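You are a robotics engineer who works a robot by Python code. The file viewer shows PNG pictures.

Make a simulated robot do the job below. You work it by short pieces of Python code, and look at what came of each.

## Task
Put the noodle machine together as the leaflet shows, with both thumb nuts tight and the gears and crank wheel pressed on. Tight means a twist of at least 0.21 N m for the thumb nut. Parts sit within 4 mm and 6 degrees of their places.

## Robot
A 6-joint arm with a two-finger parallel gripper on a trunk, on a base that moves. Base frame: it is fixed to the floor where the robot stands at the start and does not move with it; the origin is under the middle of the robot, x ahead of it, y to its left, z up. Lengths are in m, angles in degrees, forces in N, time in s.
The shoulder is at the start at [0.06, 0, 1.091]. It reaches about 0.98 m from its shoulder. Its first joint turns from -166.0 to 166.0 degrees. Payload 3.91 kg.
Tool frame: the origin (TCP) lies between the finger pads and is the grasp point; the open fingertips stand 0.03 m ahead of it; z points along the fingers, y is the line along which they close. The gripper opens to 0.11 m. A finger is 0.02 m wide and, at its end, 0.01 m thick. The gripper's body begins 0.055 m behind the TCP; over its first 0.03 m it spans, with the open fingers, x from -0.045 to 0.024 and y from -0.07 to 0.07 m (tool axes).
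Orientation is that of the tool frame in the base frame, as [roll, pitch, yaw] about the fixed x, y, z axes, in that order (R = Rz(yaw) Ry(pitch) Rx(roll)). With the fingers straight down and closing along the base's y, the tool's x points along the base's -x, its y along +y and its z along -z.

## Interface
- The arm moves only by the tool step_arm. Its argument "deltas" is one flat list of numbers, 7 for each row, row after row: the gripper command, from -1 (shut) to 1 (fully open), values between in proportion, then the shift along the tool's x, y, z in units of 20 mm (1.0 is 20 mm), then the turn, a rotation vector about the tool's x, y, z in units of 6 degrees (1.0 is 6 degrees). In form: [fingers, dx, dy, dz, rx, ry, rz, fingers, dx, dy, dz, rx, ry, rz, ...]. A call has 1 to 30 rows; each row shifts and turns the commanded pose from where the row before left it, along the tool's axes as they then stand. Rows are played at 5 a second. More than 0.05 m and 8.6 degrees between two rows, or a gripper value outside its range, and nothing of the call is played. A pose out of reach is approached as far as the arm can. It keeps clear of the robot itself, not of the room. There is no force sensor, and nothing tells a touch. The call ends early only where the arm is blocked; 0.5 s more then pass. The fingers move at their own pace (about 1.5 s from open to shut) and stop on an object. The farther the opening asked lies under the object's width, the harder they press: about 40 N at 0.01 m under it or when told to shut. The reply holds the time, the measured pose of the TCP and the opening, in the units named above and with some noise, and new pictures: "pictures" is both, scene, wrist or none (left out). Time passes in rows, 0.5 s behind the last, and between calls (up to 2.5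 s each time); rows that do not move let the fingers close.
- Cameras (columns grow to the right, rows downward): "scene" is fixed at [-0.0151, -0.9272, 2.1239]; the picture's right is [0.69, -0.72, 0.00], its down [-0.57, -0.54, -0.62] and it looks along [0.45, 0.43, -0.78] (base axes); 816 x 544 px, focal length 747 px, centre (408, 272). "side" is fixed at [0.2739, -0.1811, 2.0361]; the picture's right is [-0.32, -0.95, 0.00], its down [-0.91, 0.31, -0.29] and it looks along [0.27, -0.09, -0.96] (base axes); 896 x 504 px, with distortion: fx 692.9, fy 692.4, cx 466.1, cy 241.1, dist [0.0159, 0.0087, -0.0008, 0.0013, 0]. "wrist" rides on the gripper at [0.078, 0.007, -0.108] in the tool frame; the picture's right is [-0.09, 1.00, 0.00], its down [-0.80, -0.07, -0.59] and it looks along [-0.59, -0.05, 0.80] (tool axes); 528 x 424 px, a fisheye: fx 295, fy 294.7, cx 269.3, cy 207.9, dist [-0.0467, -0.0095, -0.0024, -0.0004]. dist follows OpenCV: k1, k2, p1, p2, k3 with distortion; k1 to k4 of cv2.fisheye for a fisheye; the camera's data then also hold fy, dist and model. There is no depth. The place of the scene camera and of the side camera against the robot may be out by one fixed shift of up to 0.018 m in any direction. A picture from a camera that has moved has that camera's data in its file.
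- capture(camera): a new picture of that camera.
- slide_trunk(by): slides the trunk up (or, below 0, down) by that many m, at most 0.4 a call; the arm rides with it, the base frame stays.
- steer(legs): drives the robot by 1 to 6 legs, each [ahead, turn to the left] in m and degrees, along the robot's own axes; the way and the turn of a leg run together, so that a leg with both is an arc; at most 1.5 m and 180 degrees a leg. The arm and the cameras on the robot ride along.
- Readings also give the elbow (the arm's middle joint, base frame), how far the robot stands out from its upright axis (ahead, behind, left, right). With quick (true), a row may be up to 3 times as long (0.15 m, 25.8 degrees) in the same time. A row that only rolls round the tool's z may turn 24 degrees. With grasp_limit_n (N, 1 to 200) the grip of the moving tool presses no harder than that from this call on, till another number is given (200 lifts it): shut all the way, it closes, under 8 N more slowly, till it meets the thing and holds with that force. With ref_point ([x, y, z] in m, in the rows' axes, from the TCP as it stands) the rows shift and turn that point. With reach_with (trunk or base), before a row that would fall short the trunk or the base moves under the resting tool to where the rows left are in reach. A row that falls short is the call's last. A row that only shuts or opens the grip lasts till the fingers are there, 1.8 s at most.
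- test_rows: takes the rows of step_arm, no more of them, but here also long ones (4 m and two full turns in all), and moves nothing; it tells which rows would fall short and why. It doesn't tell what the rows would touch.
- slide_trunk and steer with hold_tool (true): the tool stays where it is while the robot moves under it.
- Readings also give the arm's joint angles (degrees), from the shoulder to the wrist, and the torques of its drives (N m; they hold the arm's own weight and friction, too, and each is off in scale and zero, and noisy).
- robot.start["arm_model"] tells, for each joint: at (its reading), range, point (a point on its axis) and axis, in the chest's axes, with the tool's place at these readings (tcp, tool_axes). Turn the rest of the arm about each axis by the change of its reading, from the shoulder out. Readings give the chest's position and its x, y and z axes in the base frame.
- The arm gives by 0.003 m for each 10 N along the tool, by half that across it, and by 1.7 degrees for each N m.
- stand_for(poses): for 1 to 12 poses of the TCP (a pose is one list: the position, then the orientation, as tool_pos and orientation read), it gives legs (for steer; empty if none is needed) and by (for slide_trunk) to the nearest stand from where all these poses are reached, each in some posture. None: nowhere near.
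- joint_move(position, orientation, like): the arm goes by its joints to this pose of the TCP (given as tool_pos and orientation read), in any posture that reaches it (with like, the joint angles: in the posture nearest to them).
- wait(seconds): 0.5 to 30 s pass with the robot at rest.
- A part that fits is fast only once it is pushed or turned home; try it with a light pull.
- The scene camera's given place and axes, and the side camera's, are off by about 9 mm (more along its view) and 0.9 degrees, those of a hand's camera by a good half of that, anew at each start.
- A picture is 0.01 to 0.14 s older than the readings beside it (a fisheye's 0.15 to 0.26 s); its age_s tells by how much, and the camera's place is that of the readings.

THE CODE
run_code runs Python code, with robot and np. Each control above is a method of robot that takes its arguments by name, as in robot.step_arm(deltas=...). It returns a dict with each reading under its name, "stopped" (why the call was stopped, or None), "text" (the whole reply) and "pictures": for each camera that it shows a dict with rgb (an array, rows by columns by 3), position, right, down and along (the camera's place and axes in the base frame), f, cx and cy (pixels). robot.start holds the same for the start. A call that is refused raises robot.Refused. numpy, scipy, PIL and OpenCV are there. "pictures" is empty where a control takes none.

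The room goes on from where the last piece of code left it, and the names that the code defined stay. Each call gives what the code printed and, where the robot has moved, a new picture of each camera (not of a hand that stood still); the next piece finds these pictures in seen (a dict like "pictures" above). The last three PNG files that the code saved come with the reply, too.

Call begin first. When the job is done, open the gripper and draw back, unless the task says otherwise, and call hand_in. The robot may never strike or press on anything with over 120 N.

Request:
begin()

```text
The code runs in /workdir/runs/start0.
t: 0.0
tool_pos: [0.2429, -0.3987, 1.1651]
orientation: [-180.0, 0.1, -180.0]
width: 0.11
joint angles: [65.3, 6.8, 0.0, 106.7, 0.0, 66.5, -65.3]
joint torques: [1.58, -10.55, -0.25, -8.61, 0.11, 0.15, 0.03]
elbow: [0.0966, -0.0742, 1.4843]
trunk travel left (down, up): [-0.516, 0.094]
robot x, y, heading: [-0.0001, -0.0003, 0.0]
stands out: [0.295, 0.26, 0.263, 0.469]
chest position: [0.0002, 0.0001, 1.0909]
chest axes: [[1.0, 0.0001, 0.0], [-0.0001, 1.0, 0.0], [0.0, 0.0, 1.0]]
at 0 s; pictures: scene, wrist, side
```

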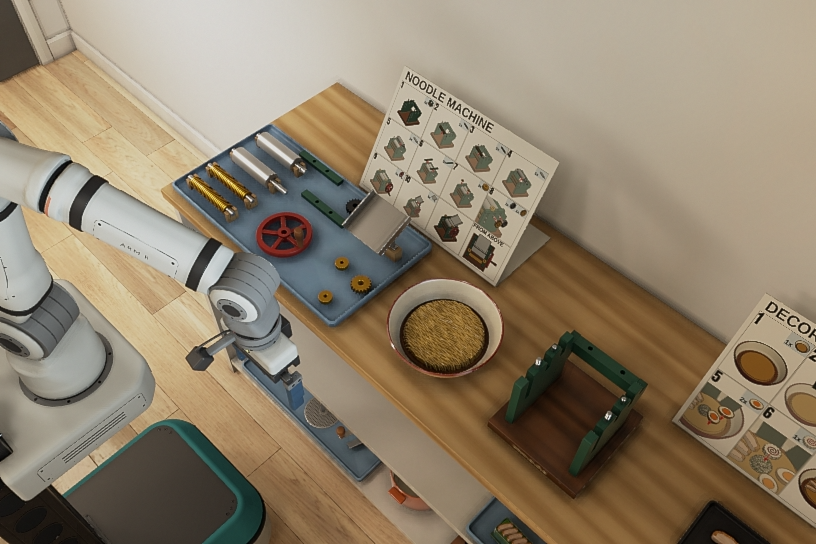

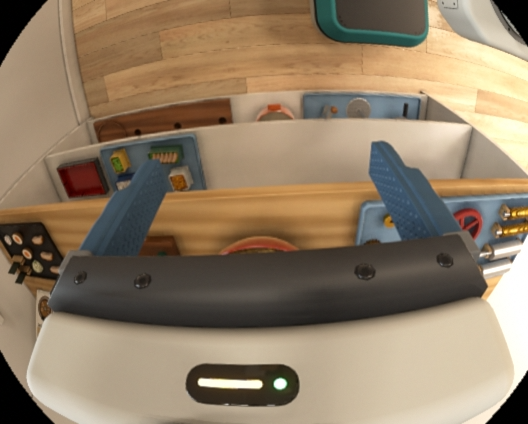

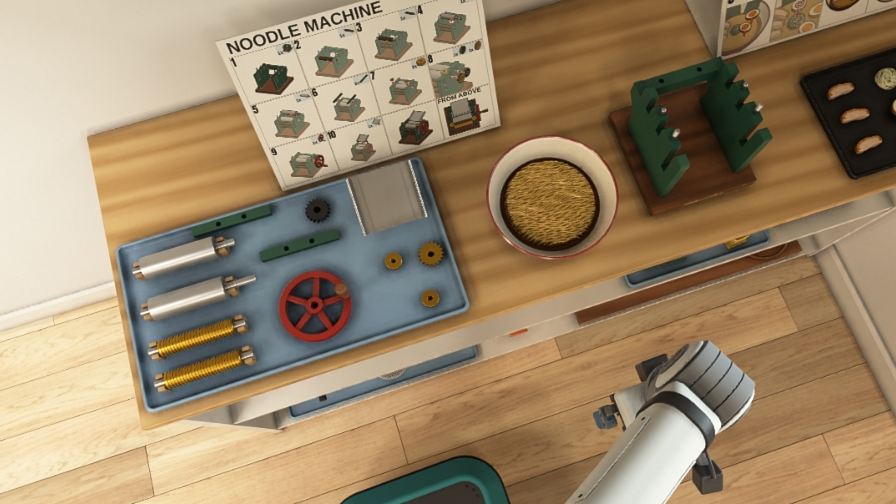

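```python
import json, os
from PIL import Image
s=robot.start
for k,v in s.items():
    if k=='pictures': 
        for c,d in v.items(): print(c,{a:(b if a!='rgb' else b.shape) for a,b in d.items()})
    else: print(k,v)
print(os.getcwd(), os.listdir('.'))
im=Image.fromarray(s['pictures']['side']['rgb']).crop((200,0,520,200)).resize((1600,1000),Image.LANCZOS); im.save('a.png')
im=Image.fromarray(s['pictures']['scene']['rgb']).crop((340,50,580,300)).resize((1200,1250),Image.LANCZOS); im.save('b.png')
```

```text
stopped None
text t: 0.0
tool_pos: [0.2429, -0.3987, 1.1651]
orientation: [-180.0, 0.1, -180.0]
width: 0.11
joint angles: [65.3, 6.8, 0.0, 106.7, 0.0, 66.5, -65.3]
joint torques: [1.58, -10.55, -0.25, -8.61, 0.11, 0.15, 0.03]
elbow: [0.0966, -0.0742, 1.4843]
trunk travel left (down, up): [-0.516, 0.094]
robot x, y, heading: [-0.0001, -0.0003, 0.0]
stands out: [0.295, 0.26, 0.263, 0.469]
chest position: [0.0002, 0.0001, 1.0909]
chest axes: [[1.0, 0.0001, 0.0], [-0.0001, 1.0, 0.0], [0.0, 0.0, 1.0]]
t 0.0
tool_pos [0.2429, -0.3987, 1.1651]
orientation [-180.0, 0.1, -180.0]
width 0.11
joint angles [65.3, 6.8, 0.0, 106.7, 0.0, 66.5, -65.3]
joint torques [1.58, -10.55, -0.25, -8.61, 0.11, 0.15, 0.03]
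elbow [0.0966, -0.0742, 1.4843]
trunk travel left (down, up) [-0.516, 0.094]
robot x, y, heading [-0.0001, -0.0003, 0.0]
stands out [0.295, 0.26, 0.263, 0.469]
chest position [0.0002, 0.0001, 1.0909]
chest axes [[1.0, 0.0001, 0.0], [-0.0001, 1.0, 0.0], [0.0, 0.0, 1.0]]
scene {'position': array([-0.0151, -0.9272,  2.1239]), 'right': array([ 0.6915, -0.7224,  0.    ]), 'down': array([-0.5661, -0.542 , -0.6211]), 'along': array([ 0.4486,  0.4295, -0.7837]), 'f': 747.3, 'cx': 408.0, 'cy': 272.0, 'age_s': 0.044, 'rgb': (544, 816, 3)}
wrist {'position': array([ 0.1648, -0.3931,  1.2746]), 'right': array([ 8.750e-02,  9.961e-01, -6.000e-04]), 'down': array([ 0.8012, -0.07  ,  0.5942]), 'along': array([ 0.5919, -0.0525, -0.8042]), 'f': 295.0, 'cx': 269.3, 'cy': 207.9, 'fy': 294.7, 'dist': array([-0.0467, -0.0095, -0.0024, -0.0004]), 'model': 'fisheye', 'age_s': 0.219, 'rgb': (424, 528, 3)}
side {'position': array([ 0.2739, -0.1811,  2.0361]), 'right': array([-0.3228, -0.9465,  0.    ]), 'down': array([-0.9066,  0.3092, -0.2874]), 'along': array([ 0.272 , -0.0928, -0.9578]), 'f': 692.9, 'cx': 466.1, 'cy': 241.1, 'fy': 692.4, 'dist': array([ 0.0159,  0.0087, -0.0008,  0.0013,  0.    ]), 'model': 'radial', 'age_s': 0.015, 'rgb': (504, 896, 3)}
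arm_model {'at': [65.34, 6.77, 0.0, 106.72, -0.01, 66.51, -65.34], 'range': [[-164.0, 164.0], [-84.0, 118.0], [0.0, 0.0], [2.0, 147.0], [-164.0, 164.0], [-115.0, 115.0], [-172.0, 172.0]], 'point': [[0.06, 0.0, -0.1598], [0.06, 0.0, 0.0002], [0.0659, -0.0128, 0.1193], [0.0953, -0.0769, 0.3929], [0.1469, -0.1893, 0.3804], [0.2432, -0.399, 0.2801], [0.2432, -0.3991, 0.2101]], 'axis': [[0.0, 0.0, -1.0], [0.9088, 0.4172, 0.0], [0.0, 0.0, 0.0], [0.9088, 0.4172, 0.0], [0.3826, -0.8335, -0.3985], [0.9088, 0.4172, -0.0001], [0.0, -0.0001, -1.0]], 'slides': [False, False, False, False, False, False, False], 'tcp': [0.2432, -0.3991, 0.0751], 'tool_axes': [[-1.0, 0.0, 0.0], [0.0, 1.0, -0.0001], [0.0, -0.0001, -1.0]]}
/workdir/runs/start0 ['now.json', '.link', '.new', '.mark', '.shown', 'printed.txt', 'pics']
at 0 s; pictures: a.png, b.png
```

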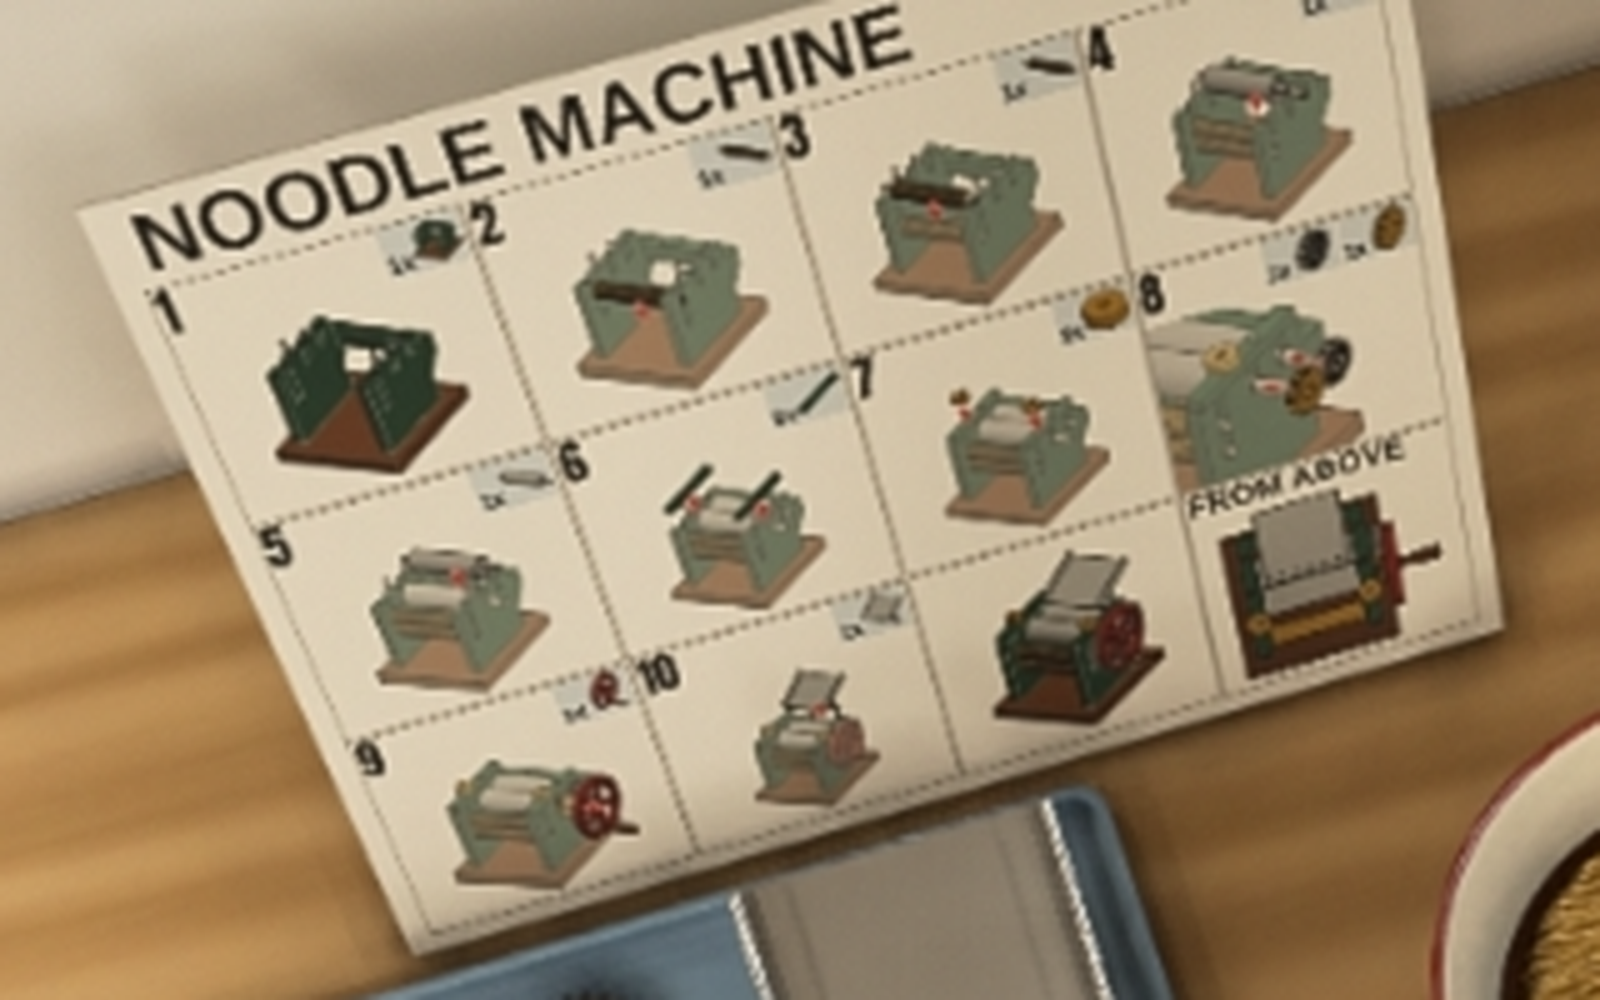

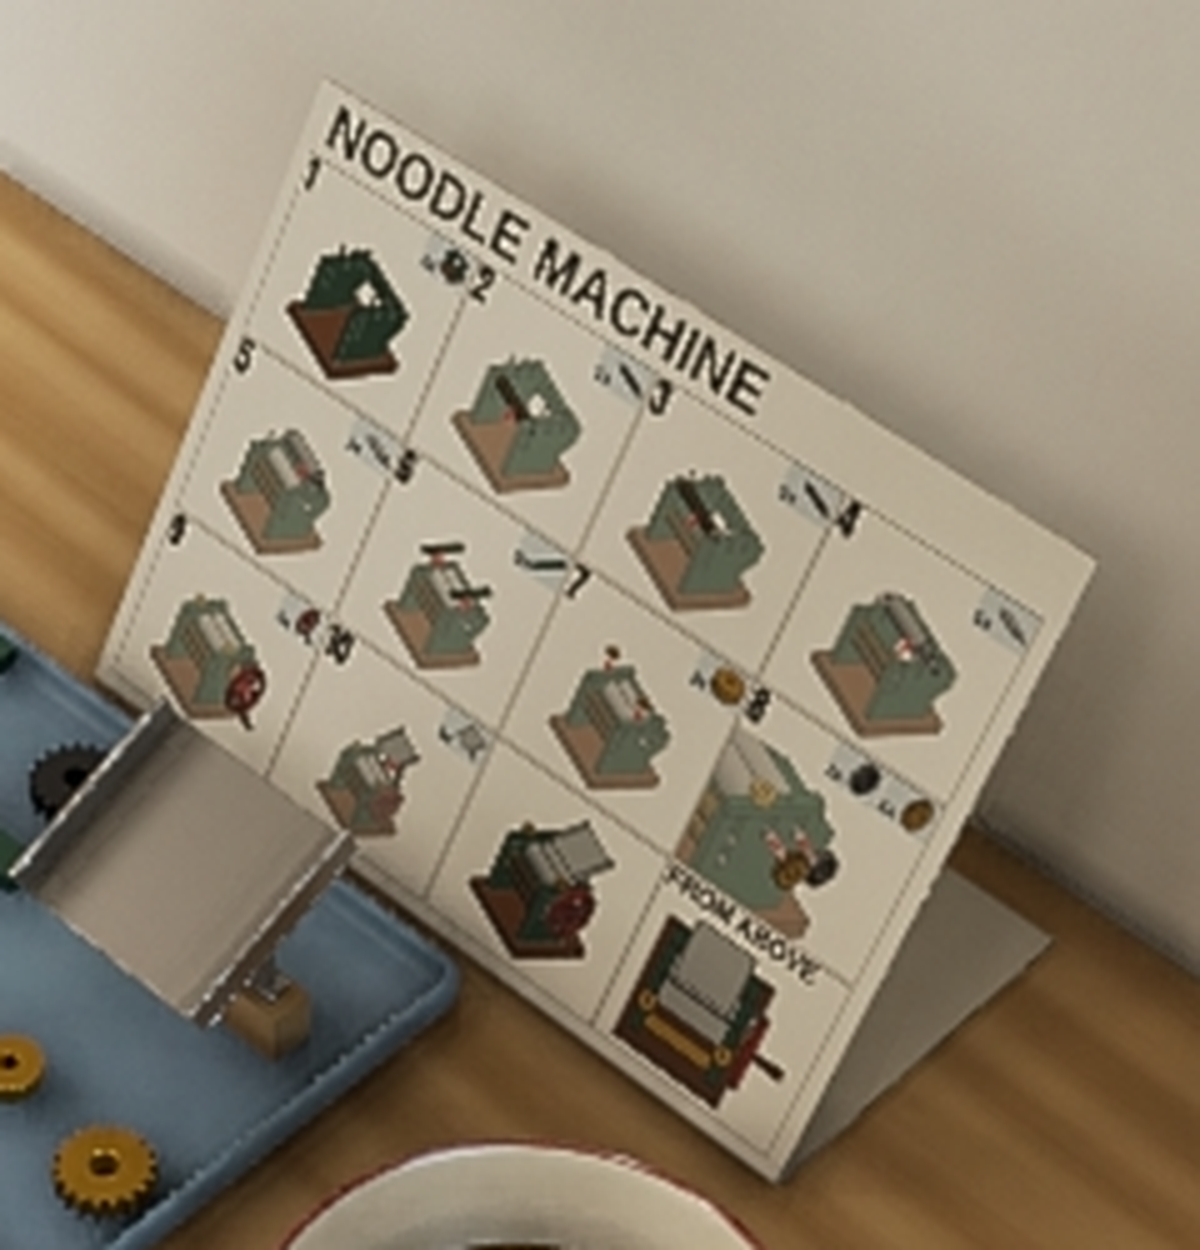

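```python
import time
lib = r'''
import numpy as np, cv2
from PIL import Image, ImageDraw
from scipy.spatial.transform import Rotation as Rot
np.set_printoptions(precision=4, suppress=True, linewidth=160)
def camR(c): return np.array([c['right'],c['down'],c['along']]).T
def ray(c,uv):
    uv=np.array(uv,float).reshape(-1,1,2)
    K=np.array([[c['f'],0,c['cx']],[0,c.get('fy',c['f']),c['cy']],[0,0,1.]])
    m=c.get('model')
    if m=='fisheye':
        x=(uv[:,0,0]-K[0,2])/K[0,0]; y=(uv[:,0,1]-K[1,2])/K[1,1]
        td=np.hypot(x,y); th=td.copy(); k=c['dist']
        for i in range(20):
            f=th*(1+k[0]*th**2+k[1]*th**4+k[2]*th**6+k[3]*th**8)-td
            df=1+3*k[0]*th**2+5*k[1]*th**4+7*k[2]*th**6+9*k[3]*th**8
            th=th-f/df
        s=np.sin(th)/np.maximum(td,1e-9)
        d=np.stack([x*s,y*s,np.cos(th)],1)
    else:
        p=cv2.undistortPoints(uv,K,np.array(c['dist'],float) if m else None)[:,0]
        d=np.c_[p,np.ones(len(p))]; d/=np.linalg.norm(d,axis=1)[:,None]
    d=d@camR(c).T
    return d[0] if len(d)==1 else d
def proj(c,P):
    P=np.array(P,float).reshape(-1,3)
    q=(P-c['position'])@camR(c)
    m=c.get('model'); fy=c.get('fy',c['f'])
    if m=='fisheye':
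        r=np.hypot(q[:,0],q[:,1]); th=np.arctan2(r,q[:,2]); k=c['dist']
        td=th*(1+k[0]*th**2+k[1]*th**4+k[2]*th**6+k[3]*th**8)
        s=td/np.maximum(r,1e-12); x=q[:,0]*s; y=q[:,1]*s
    else:
        x=q[:,0]/q[:,2]; y=q[:,1]/q[:,2]
        if m:
            k1,k2,p1,p2,k3=c['dist']; r2=x*x+y*y; g=1+k1*r2+k2*r2**2+k3*r2**3
            x,y=x*g+2*p1*x*y+p2*(r2+2*x*x), y*g+p1*(r2+2*y*y)+2*p2*x*y
    o=np.c_[c['f']*x+c['cx'],fy*y+c['cy']]
    return o[0] if len(o)==1 else o
def tri(obs):
    A=np.zeros((3,3)); b=np.zeros(3)
    for c,uv in obs:
        d=ray(c,uv); M=np.eye(3)-np.outer(d,d); A+=M; b+=M@c['position']
    p=np.linalg.solve(A,b)
    return p,[np.round(proj(c,p)-np.array(uv),1) for c,uv in obs]
def onz(c,uv,z,ax=2):
    d=ray(c,uv); 
    if d.ndim==1: return c['position']+d*(z-c['position'][ax])/d[ax]
    return c['position']+d*((z-c['position'][ax])/d[:,ax])[:,None]
def crop(c,box,k,name,marks=None,grid=None,gamma=1.0):
    rgb=c['rgb'] if isinstance(c,dict) else c
    if gamma!=1.0: rgb=(255*(rgb/255.)**gamma).astype(np.uint8)
    x0,y0,x1,y1=[int(v) for v in box]
    im=Image.fromarray(rgb).crop((x0,y0,x1,y1)).resize((int((x1-x0)*k),int((y1-y0)*k)),Image.BICUBIC)
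    d=ImageDraw.Draw(im)
    if grid:
        for x in range((x0//grid+1)*grid,x1,grid):
            X=(x-x0+.5)*k; d.line([X,0,X,8],fill=(255,255,0)); d.text((X+2,8),str(x),fill=(255,255,0))
            for y in range((y0//grid+1)*grid,y1,grid):
                Y=(y-y0+.5)*k; d.line([X-2,Y,X+2,Y],fill=(0,255,255)); d.line([X,Y-2,X,Y+2],fill=(0,255,255))
        for y in range((y0//grid+1)*grid,y1,grid):
            Y=(y-y0+.5)*k; d.line([0,Y,8,Y],fill=(255,255,0)); d.text((10,Y-4),str(y),fill=(255,255,0))
    if marks is not None:
        for m in np.array(marks).reshape(-1,2):
            X=(m[0]-x0+.5)*k; Y=(m[1]-y0+.5)*k
            d.ellipse([X-1.5,Y-1.5,X+1.5,Y+1.5],fill=(255,0,255))
    if name: im.save(name)
    return im
'''
open('lib.py','w').write(lib); exec(lib)
S0=s['pictures']; sc=S0['scene']; sd=S0['side']
for n,a,b in [('nut1',(342,263),(394,260)),('nut2',(325,296),(430,297)),('gear',(361,283),(431,253)),('wheel',(285,232),(314,305)),('tablecorner',(336,82),(88,135)),('tc2',(161,190),(141,429)),('base',(575,493),(756,177)),('base2',(488,423),(652,211)),('leafTL',(405,66),(216,42)),('leafBR',(496,286),(500,126))]:
    print(n,*tri([(sc,a),(sd,b)]))
crop(sd,(100,140,480,430),4,'a.png',grid=20)
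crop(sd,(590,40,790,230),6,'b.png',grid=20,gamma=0.7)
crop(sc,(470,310,670,510),6,'c.png',grid=20,gamma=0.7)
```

```text
nut1 [ 0.5899 -0.1644  0.9392] [array([ 1.1, -0.8]), array([0.2, 1.8])]
nut2 [ 0.5113 -0.2008  0.9373] [array([ 1.7, -1.1]), array([0.2, 2.6])]
gear [ 0.5838 -0.2258  0.9329] [array([ 1. , -0.8]), array([0.2, 1.6])]
wheel [ 0.5588 -0.0223  0.9479] [array([ 0.5, -0.5]), array([0.2, 1. ])]
tablecorner [0.9644 0.2599 0.9583] [array([-0.3, -0.1]), array([ 0.4, -0.2])]
tc2 [0.4585 0.2816 0.9342] [array([ 1.9, -0.8]), array([-0.3,  3.2])]
base [ 0.5324 -0.7946  0.9223] [array([ 2.9, -2.1]), array([0.1, 3.5])]
base2 [ 0.5346 -0.6054  0.9142] [array([ 2.8, -2. ]), array([0.2, 3.6])]
leafTL [ 0.9151 -0.0249  1.1738] [array([-1.1,  0.8]), array([ 0.1, -2. ])]
leafBR [ 0.7771 -0.4169  0.9107] [array([-0.2, -0. ]), array([ 0.2, -0.2])]
at 0 s; pictures: a.png, b.png, c.png
```

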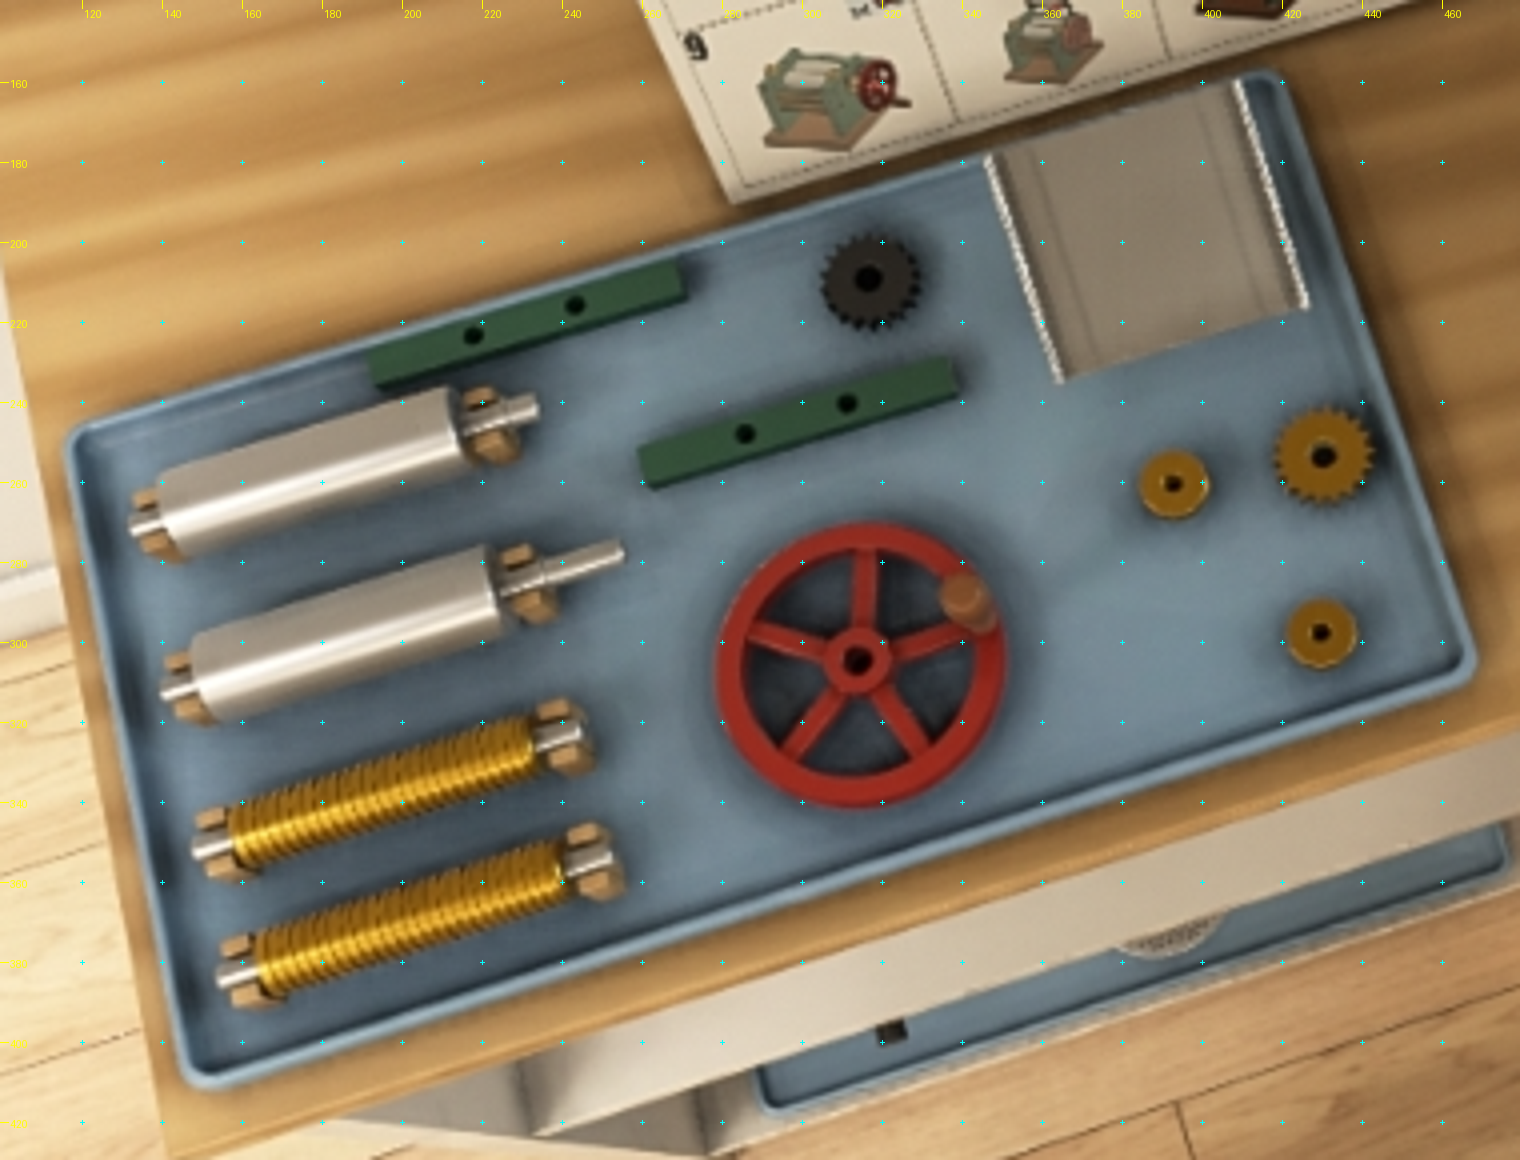

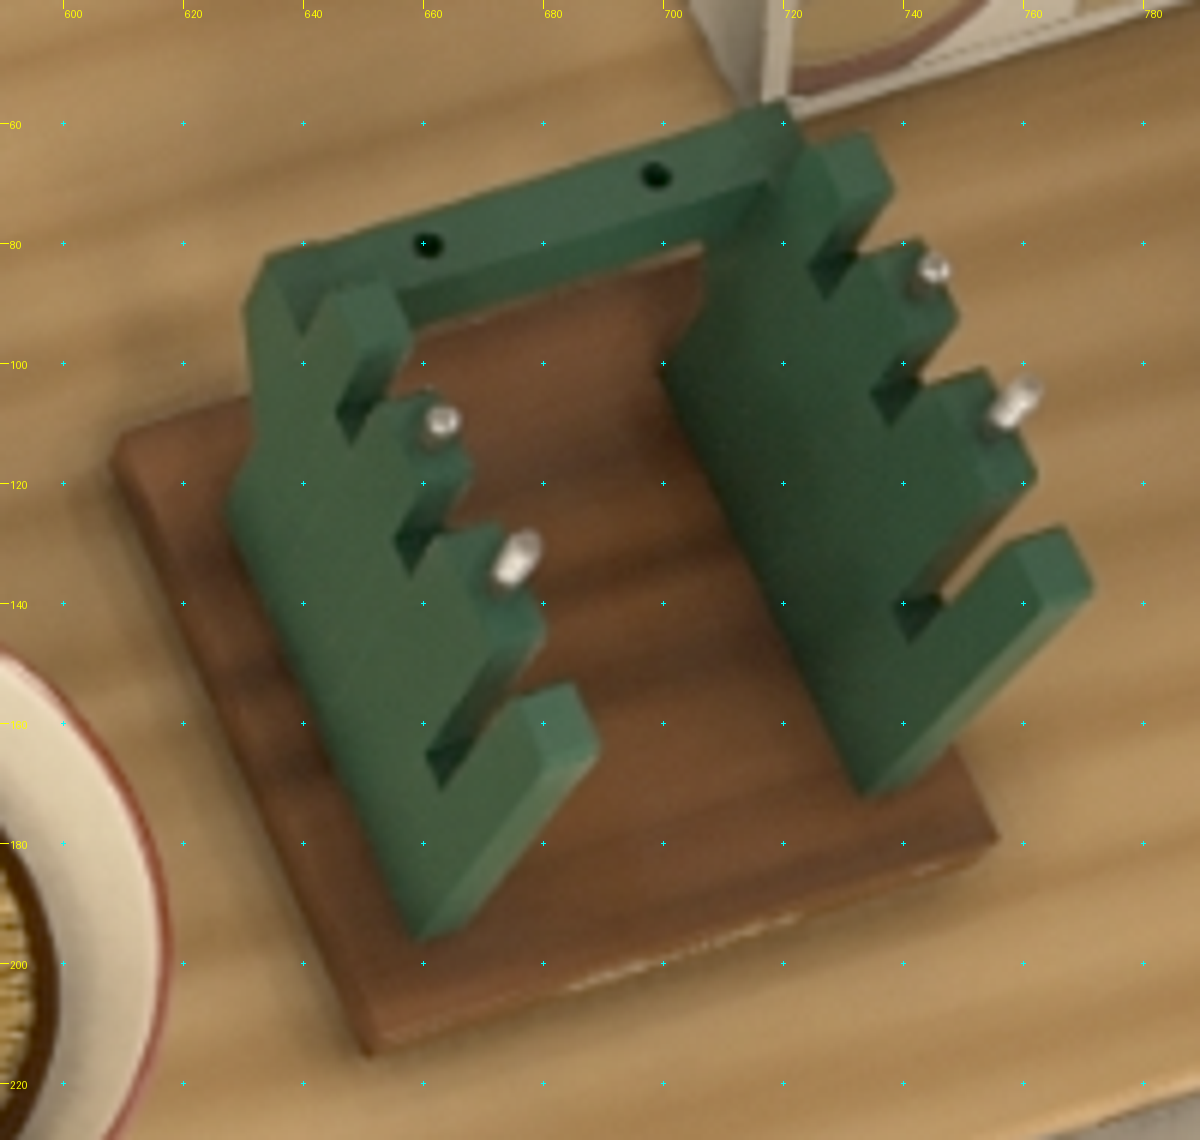

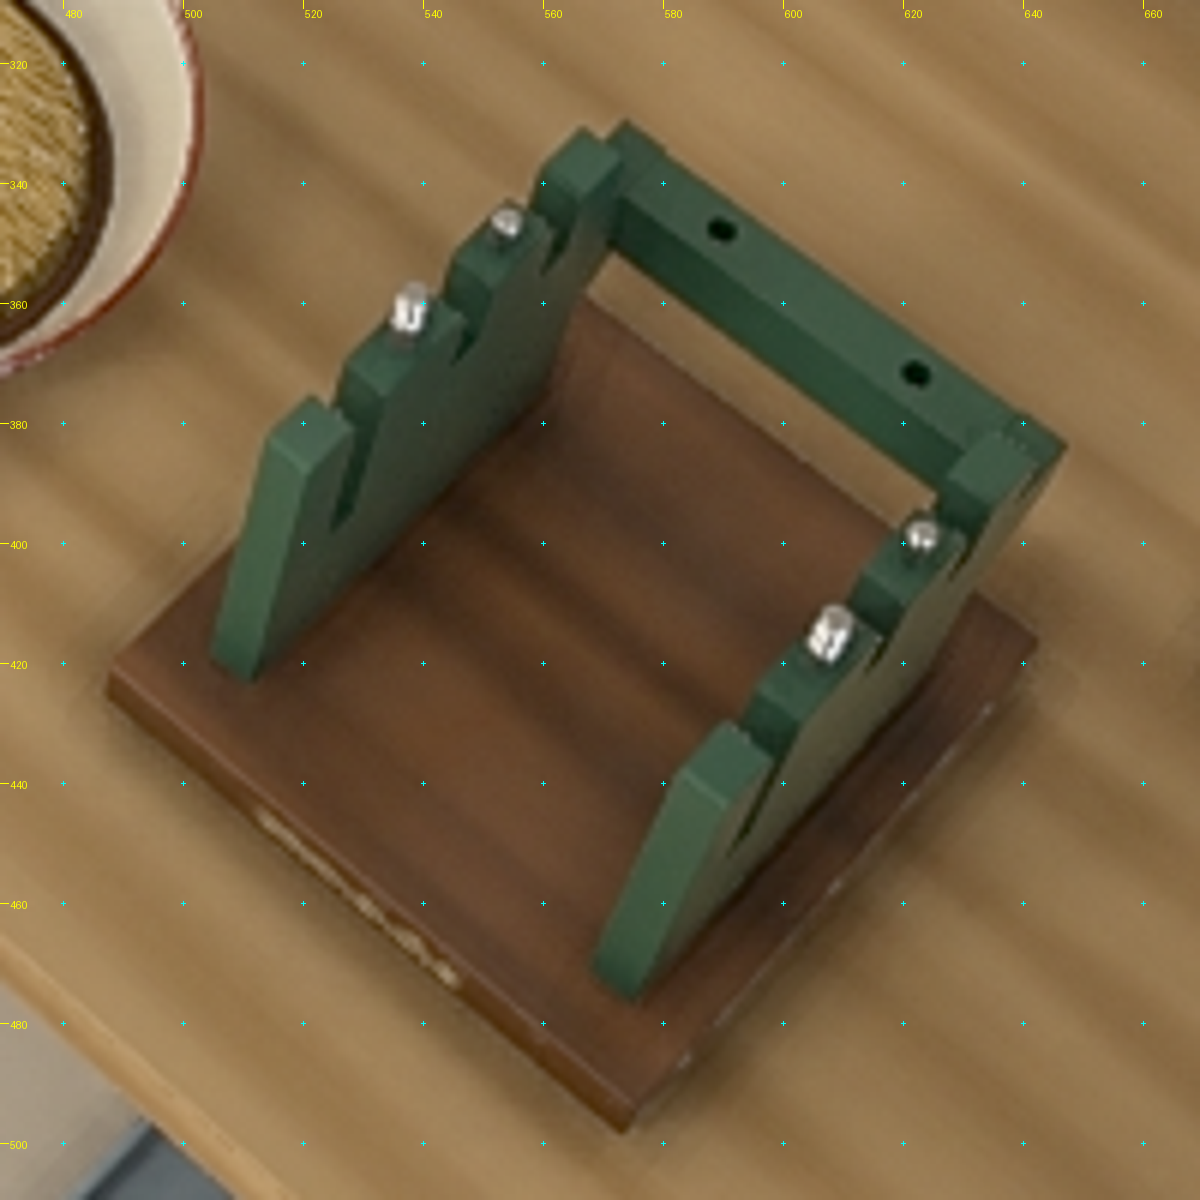

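```python
lib2 = r'''
from scipy.optimize import least_squares
AM=robot.start['arm_model']
def eul2R(e): return Rot.from_euler('xyz',e,degrees=True).as_matrix()
def R2eul(R): return Rot.from_matrix(R).as_euler('xyz',degrees=True)
def Rax(ax,deg):
    if isinstance(ax,str): ax={'x':[1,0,0],'y':[0,1,0],'z':[0,0,1]}[ax]
    ax=np.array(ax,float); return Rot.from_rotvec(ax/np.linalg.norm(ax)*np.radians(deg)).as_matrix()
RD=np.diag([-1.,1,-1])
def fk(q,full=False):
    R=np.eye(3); t=np.zeros(3); pts=[]
    for i in range(7):
        a=np.array(AM['axis'][i]); p=np.array(AM['point'][i])
        pts.append(R@p+t)
        if np.linalg.norm(a)<.5: continue
        Ri=Rax(a,q[i]-AM['at'][i]); ti=p-Ri@p
        t=R@ti+t; R=R@Ri
    P=R@np.array(AM['tcp'])+t; RR=R@np.array(AM['tool_axes']).T
    return (P,RR,np.array(pts)) if full else (P,RR)
LO=np.array([r[0] for r in AM['range']]); HI=np.array([r[1] for r in AM['range']]); IDX=[0,1,3,4,5,6]
def ik(P,R,stand,q0):
    # stand = x,y,heading,chest z
    Rc=Rax('z',stand[2]); Pc=Rc.T@(np.array(P)-np.array([stand[0],stand[1],stand[3]])); RR=Rc.T@R
    def f(x):
        q=np.zeros(7); q[IDX]=x; p,r=fk(q)
        return np.r_[(p-Pc)*1000,Rot.from_matrix(r@RR.T).as_rotvec()*200]
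    x0=np.clip(np.array(q0,float)[IDX],LO[IDX]+.1,HI[IDX]-.1)
    r=least_squares(f,x0,bounds=(LO[IDX],HI[IDX]),max_nfev=60)
    q=np.zeros(7); q[IDX]=r.x
    return q,np.linalg.norm(r.fun)
'''
open('lib2.py','w').write(lib2); exec(lib2)
print(fk(s['joint angles']))
for st in [(0.12,-0.3,0,1.09),(0.15,-0.22,-90,1.09)]:
    print(st)
    for P in [(0.75,0.17,0.94),(0.55,0.17,0.94),(0.5,-0.2,0.93),(0.57,-0.7,1.0),(0.74,-0.7,1.05),(0.74,-0.7,1.2)]:
        q,e=ik(P,RD,st,[st[2],30,0,80,0,60,0]); print(P,q.round(),round(e,1))
for n,a,b in [('studL',(538,359),(676,130)),('studR',(608,412),(760,104)),('pinL',(554,345),(663,109)),('pinR',(623,398),(745,84)),('holeL',(589.5,347.3),(660.5,80)),('holeR',(622,371),(698.5,68.3))]:
    print(n,*tri([(sc,a),(sd,b)]))
print(robot.stand_for(poses=[[0.75,0.17,0.94,180,0,180],[0.74,-0.7,1.15,180,0,180]]))
```

```text
(array([ 0.2436, -0.3991,  0.075 ]), array([[-1.    ,  0.0001,  0.0001],
       [ 0.0001,  1.    , -0.    ],
       [-0.0001, -0.    , -1.    ]]))
(0.12, -0.3, 0, 1.09)
(0.75, 0.17, 0.94) [-40.  64.   0.  45.  -0.  71.  40.] 0.0
(0.55, 0.17, 0.94) [-52.  42.   0.  89.  -0.  48.  52.] 0.0
(0.5, -0.2, 0.93) [-17.  17.   0. 140.  -0.  23.  17.] 0.0
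(0.57, -0.7, 1.0) [ 46.  32.   0.  96.  -0.  51. -46.] 0.0
(0.74, -0.7, 1.05) [ 36.  48.   0.  59.  -0.  73. -36.] 0.0
(0.74, -0.7, 1.2) [ 36.  48.   0.  35.  -0.  96. -36.] 0.0
(0.15, -0.22, -90, 1.09)
(0.75, 0.17, 0.94) [-127.   67.    0.   38.   -0.   74.   37.] 0.0
(0.55, 0.17, 0.94) [-138.   43.    0.   89.   -0.   49.   48.] 0.0
(0.5, -0.2, 0.93) [-103.   19.    0.  136.   -0.   25.   13.] 0.0
(0.57, -0.7, 1.0) [-45.  37.   0.  88.  -0.  55. -45.] 0.0
(0.74, -0.7, 1.05) [-55.  56.   0.  44.  -0.  80. -35.] 0.0
(0.74, -0.7, 1.2) [-55.  61.   0.  11.  -0. 106. -35.] 11.6
studL [ 0.6075 -0.6318  1.072 ] [array([ 1.9, -1.5]), array([0.1, 2.7])]
studR [ 0.6061 -0.7705  1.0719] [array([ 2. , -1.6]), array([0. , 2.6])]
pinL [ 0.6512 -0.6318  1.0638] [array([ 1.1, -1. ]), array([0.1, 1.6])]
pinR [ 0.6503 -0.7716  1.0593] [array([ 1.6, -1.3]), array([0. , 2.2])]
holeL [ 0.7166 -0.6678  1.0224] [array([ 1.2, -1.1]), array([0.1, 1.8])]
holeR [ 0.7164 -0.7355  1.0213] [array([ 1.4, -1.2]), array([0.1, 1.9])]
{'stopped': None, 'text': 'legs: [[0.0, -63.4], [0.3354, 0.0], [0.0, 63.4]]\nby: 0.0', 'legs': [[0.0, -63.4], [0.3354, 0.0], [0.0, 63.4]], 'by': 0.0, 'pictures': {}}
at 0 s; pictures: scene, wrist, side
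```

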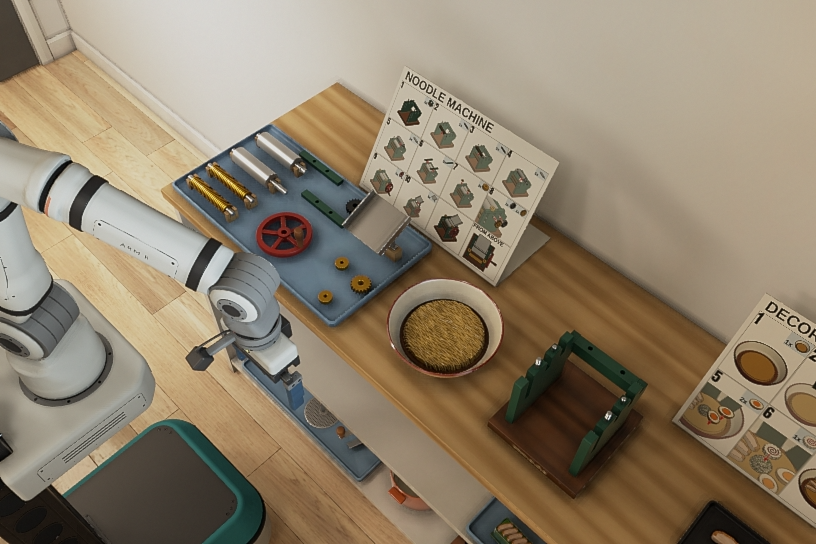

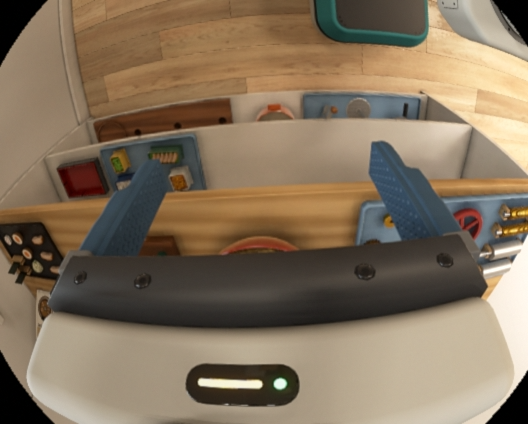

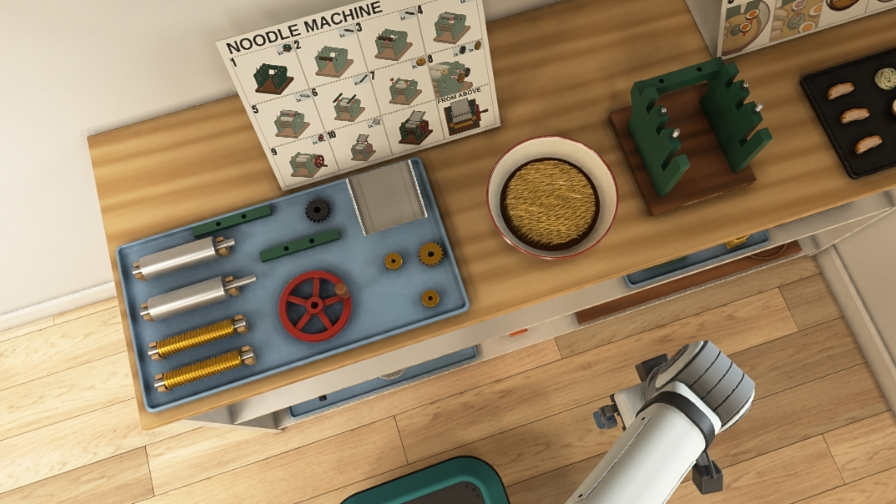

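```python
lib3 = r'''
import pickle, os
class St: pass
def upd(r):
    if 'tool_pos' in r:
        G.last=r; G.mP=np.array(r['tool_pos']); G.mR=eul2R(r['orientation']); G.q=np.array(r['joint angles']); G.tq=np.array(r['joint torques']); G.w=r['width']
    if r.get('stopped'): print('STOPPED:',r['stopped'])
    return r
def sync():
    G.P=G.mP.copy(); G.R=G.mR.copy()
def stand():
    r=G.last; b=r['robot x, y, heading']; return (b[0],b[1],b[2],r['chest position'][2])
def mkrows(P0,R0,P1,R1,g,v=0.03,w=6.,ease=True):
    dP=np.array(P1,float)-P0; rv=Rot.from_matrix(R0.T@R1).as_rotvec()
    n=max(1,int(np.ceil(max(np.linalg.norm(dP)/v,np.degrees(np.linalg.norm(rv))/w)-1e-9)))
    wts=np.ones(n)
    if ease and n>=3: wts=np.r_[.25,.6,np.ones(n-1),.6,.25]
    wts/=wts.sum(); rows=[]; R=R0.copy()
    for a in wts:
        rows.append([g,*(R.T@dP*a/0.02),*(np.degrees(rv)*a/6)])
        R=R@Rot.from_rotvec(rv*a).as_matrix()
    return rows
def play(rows,**kw):
    r=None
    for i in range(0,len(rows),30):
        ch=rows[i:i+30]
        r=upd(robot.step_arm(deltas=[float(x) for row in ch for x in row],**kw))
        for row in ch:
            G.P=G.P+G.R@np.array(row[1:4])*0.02; G.R=G.R@Rot.from_rotvec(np.radians(np.array(row[4:7])*6)).as_matrix()
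        G.g=ch[-1][0]
        if r.get('stopped'):
            print(r['text']); sync(); raise RuntimeError('stopped: '+str(r['stopped']))
    return r
def err():
    return (G.mP-G.P)*1000, np.degrees(Rot.from_matrix(G.mR@G.R.T).as_rotvec())
def rep(tag=''):
    e,a=err(); print(tag,'cmd',G.P.round(4),'err mm',e.round(1),'deg',a.round(2),'w',G.w,'q',G.q.round(0),'tq',G.tq.round(2))
def go(P=None,R=None,g=None,v=0.03,w=6.,show=False,**kw):
    P=G.P if P is None else np.array(P,float); R=G.R if R is None else R; g=G.g if g is None else g
    r=play(mkrows(G.P,G.R,P,R,g,v,w),**kw)
    if show: rep()
    return r
def by(d,**kw): return go(G.P+np.array(d,float),**kw)
def gw(w): return float(np.clip(w/0.055-1,-1,1))
def grip(w,n=2,**kw):
    return play([[gw(w),0,0,0,0,0,0]]*n,**kw)
def meas(n=4):
    Ps=[];Rs=[];T=[];Q=[];W=[]
    for i in range(n):
        upd(robot.wait(seconds=0.5)); Ps.append(G.mP); Rs.append(G.mR); T.append(G.tq); Q.append(G.q); W.append(G.w)
    G.mP=np.mean(Ps,0); G.mR=Rot.from_matrix(np.array(Rs)).mean().as_matrix(); G.tq=np.mean(T,0); G.q=np.mean(Q,0); G.w=round(float(np.mean(W)),4)
    return np.array(Ps),np.array(T)
def snap(name=None,cam='wrist',n=1):
    cs=[robot.capture(camera=cam) for i in range(n)]
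    c=dict(cs[-1]['pictures'][cam])
    if n>1: c['rgb']=np.mean([x['pictures'][cam]['rgb'].astype(float) for x in cs],0).round().astype(np.uint8)
    c['mP']=G.mP.copy(); c['mR']=G.mR.copy(); c['cP']=G.P.copy(); c['cR']=G.R.copy(); c['q']=G.q.copy(); c['w']=G.w
    c['raw']={k:np.array(c[k]).copy() for k in ['position','right','down','along']}
    if name:
        V[name]=c; os.makedirs('v',exist_ok=True); pickle.dump(c,open('v/%s.pkl'%name,'wb'))
    return c
'''
open('lib3.py','w').write(lib3); exec(lib3)
G=St(); V={}; upd(s); G.g=1.0
Ps,T=meas(6); print(Ps.std(0),T.std(0)); sync()
go([0.36,-0.2,1.27],RD,show=True)
go([0.38,0.0,1.27],RD,show=True)
r=robot.capture(camera='wrist'); print(r['text']); print(r.keys())
```

```text
[0. 0. 0.] [0.0874 0.0812 0.1431 0.1694 0.033  0.0265 0.0125]
 cmd [ 0.36 -0.2   1.27] err mm [-0.1 -0.1  1.6] deg [-0.1 -0.1 -0. ] w 0.11 q [ 34.  -7.   0. 105.  -0.  82. -34.] tq [ 2.03 -5.37 -0.58 -9.19  0.22  0.3  -0.01]
 cmd [ 0.38 -0.    1.27] err mm [ 0.7  1.6 -0.1] deg [-0.1 -0.1 -0. ] w 0.11 q [ -0. -13.   0. 111.  -0.  82.   0.] tq [ 2.07 -4.33 -0.7  -8.95  0.22  0.15 -0.03]
taken
dict_keys(['stopped', 'text', 'taken', 'pictures'])
at 8 s; pictures: scene, wrist, side
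```

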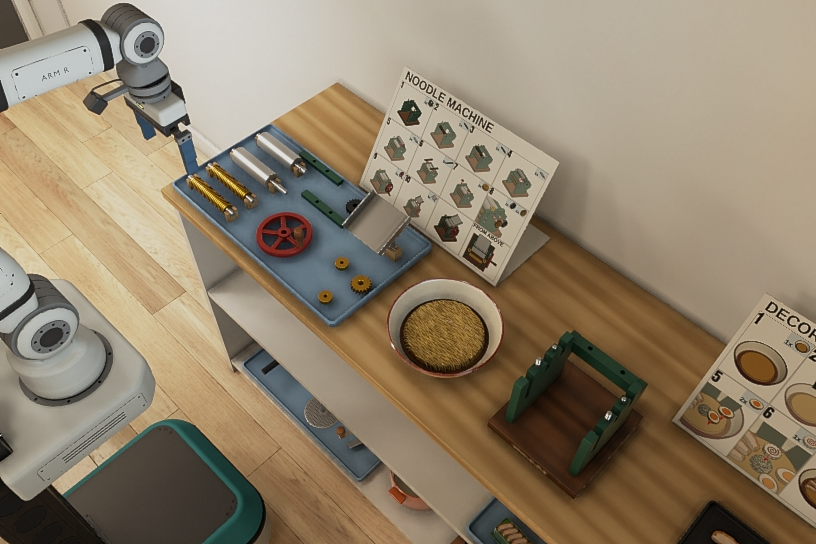

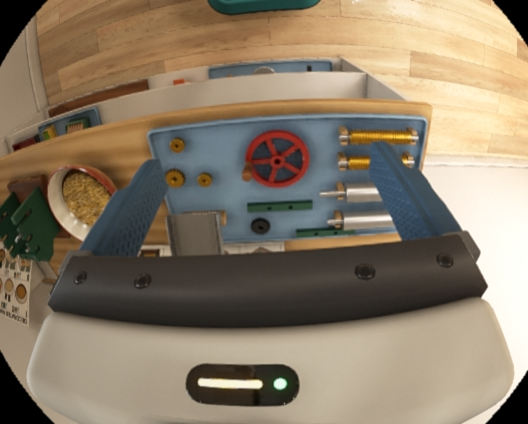

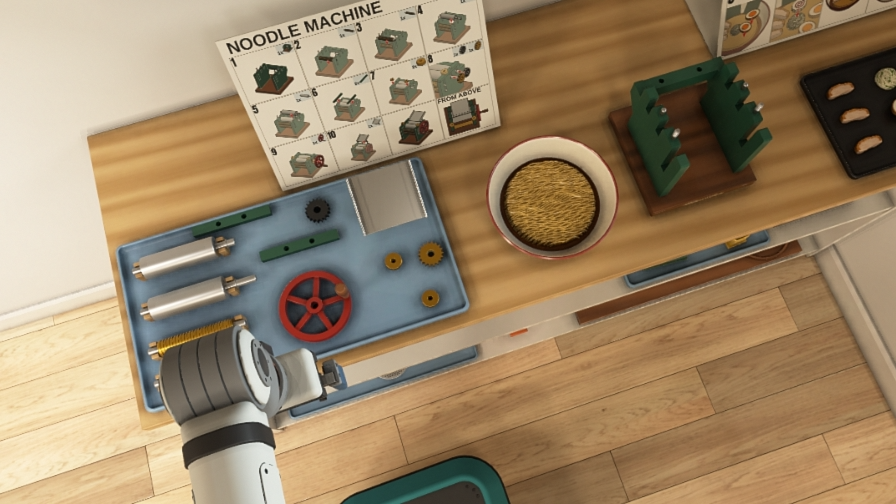

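```python
r=upd(robot.steer(legs=[[0,-90],[0.30,0],[0,90]])); print(r['text'])
```

```text
t: 18.9
tool_pos: [0.3756, -0.3083, 1.2699]
orientation: [-180.0, 0.1, 178.7]
width: 0.11
joint angles: [0.0, -12.7, 0.0, 110.7, 0.0, 81.9, 0.0]
joint torques: [1.41, -4.19, -0.63, -9.18, 0.17, 0.19, -0.02]
elbow: [0.0053, -0.2987, 1.4889]
trunk travel left (down, up): [-0.516, 0.094]
robot x, y, heading: [-0.0041, -0.3017, -1.2]
stands out: [0.425, 0.26, 0.263, 0.263]
chest position: [-0.004, -0.3009, 1.0904]
chest axes: [[0.9998, -0.0213, 0.0002], [0.0213, 0.9998, -0.0001], [-0.0002, 0.0002, 1.0]]
at 19 s; pictures: scene, wrist, side
```

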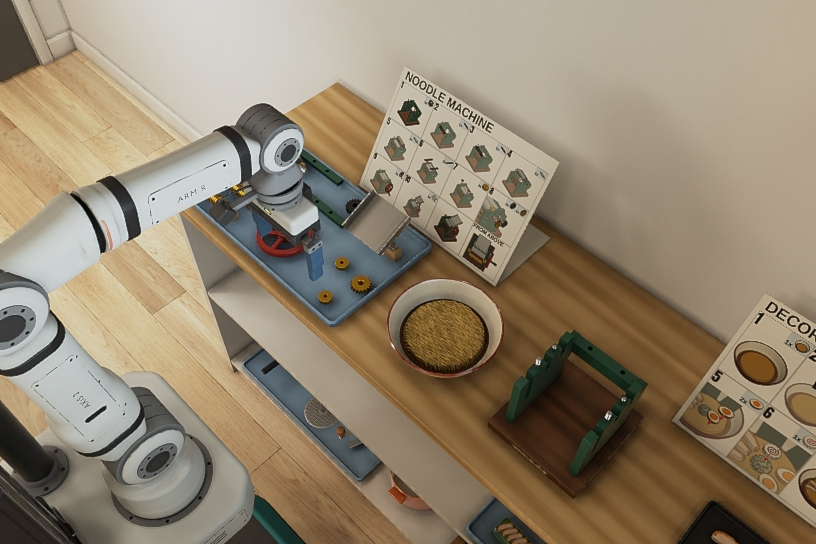

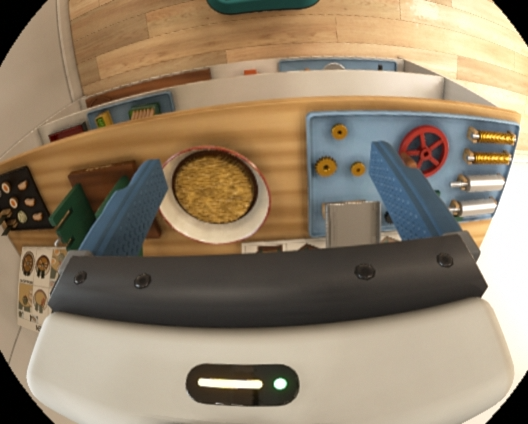

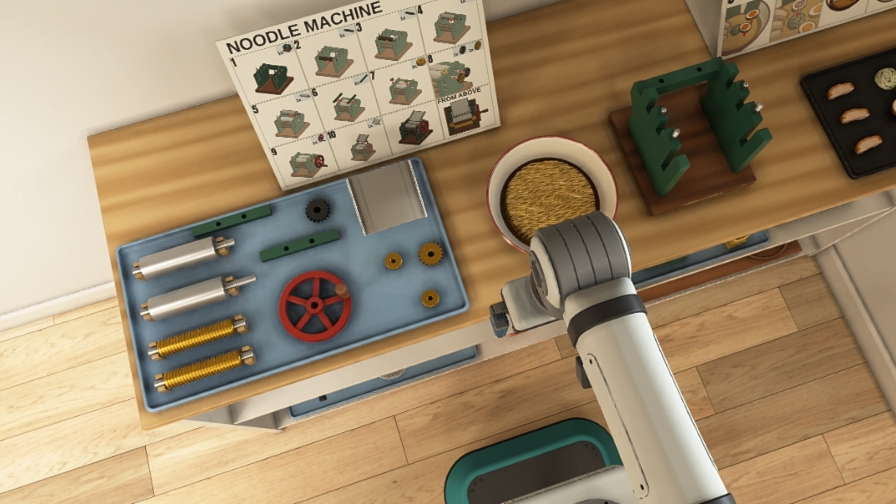

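```python
r=upd(robot.steer(legs=[[0.115,0]])); print(r['text'])
meas(2); sync()
# camera in tool
c=snap()
Rct=G.mR.T@camR(c); pct=G.mR.T@(c['position']-G.mP); print(Rct,pct)
def campose(C,R): return np.array(C)-R@pct
R1=Rax('y',-35)@RD
print(R1[:,2],R1@Rct[:,2])
for P in [(0.66,-0.22,1.14),(0.73,-0.22,1.14)]:
    print(ik(P,R1,stand(),G.q))
go([0.62,-0.22,1.2],R1,show=True)
c=snap('leaf0',n=3)
Image.fromarray(c['rgb']).rotate(180).resize((1584,1272),Image.BICUBIC).save('a.png')
```

```text
t: 20.9
tool_pos: [0.49, -0.307, 1.27]
orientation: [-179.9, 0.0, 179.1]
width: 0.11
joint angles: [0.0, -12.7, 0.0, 110.7, 0.0, 81.9, 0.0]
joint torques: [1.47, -3.61, -0.56, -8.9, 0.14, 0.21, 0.02]
elbow: [0.1209, -0.3021, 1.4886]
trunk travel left (down, up): [-0.516, 0.094]
robot x, y, heading: [0.1101, -0.3007, -0.8]
stands out: [0.426, 0.26, 0.263, 0.263]
chest position: [0.1083, -0.3024, 1.0907]
chest axes: [[0.9999, -0.0162, -0.0003], [0.0162, 0.9999, 0.0], [0.0003, 0.0, 1.0]]
[[-0.0887 -0.8009 -0.5922]
 [ 0.996  -0.0719 -0.052 ]
 [-0.0009 -0.5945  0.8041]] [ 0.0785  0.0064 -0.1093]
[ 0.5736  0.     -0.8192] [ 0.9463 -0.052  -0.319 ]
(array([-13.1514,   2.6274,   0.    , 122.2932, -19.2734,  21.8276,  28.1479]), np.float64(3.362115639157494e-13))
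(array([-11.2443,  11.6094,   0.    , 110.9366, -15.04  ,  23.6311,  22.411 ]), np.float64(1.0151085695343994e-13))
 cmd [ 0.62 -0.22  1.2 ] err mm [ 0.  -1.7  0.2] deg [-0.08 -0.   -0.06] w 0.11 q [-15.  -6.   0. 122. -15.  32.  24.] tq [ 2.11 -6.88 -0.37 -8.94  0.07 -0.62 -0.02]
at 24 s; pictures: scene, wrist, side, a.png
```

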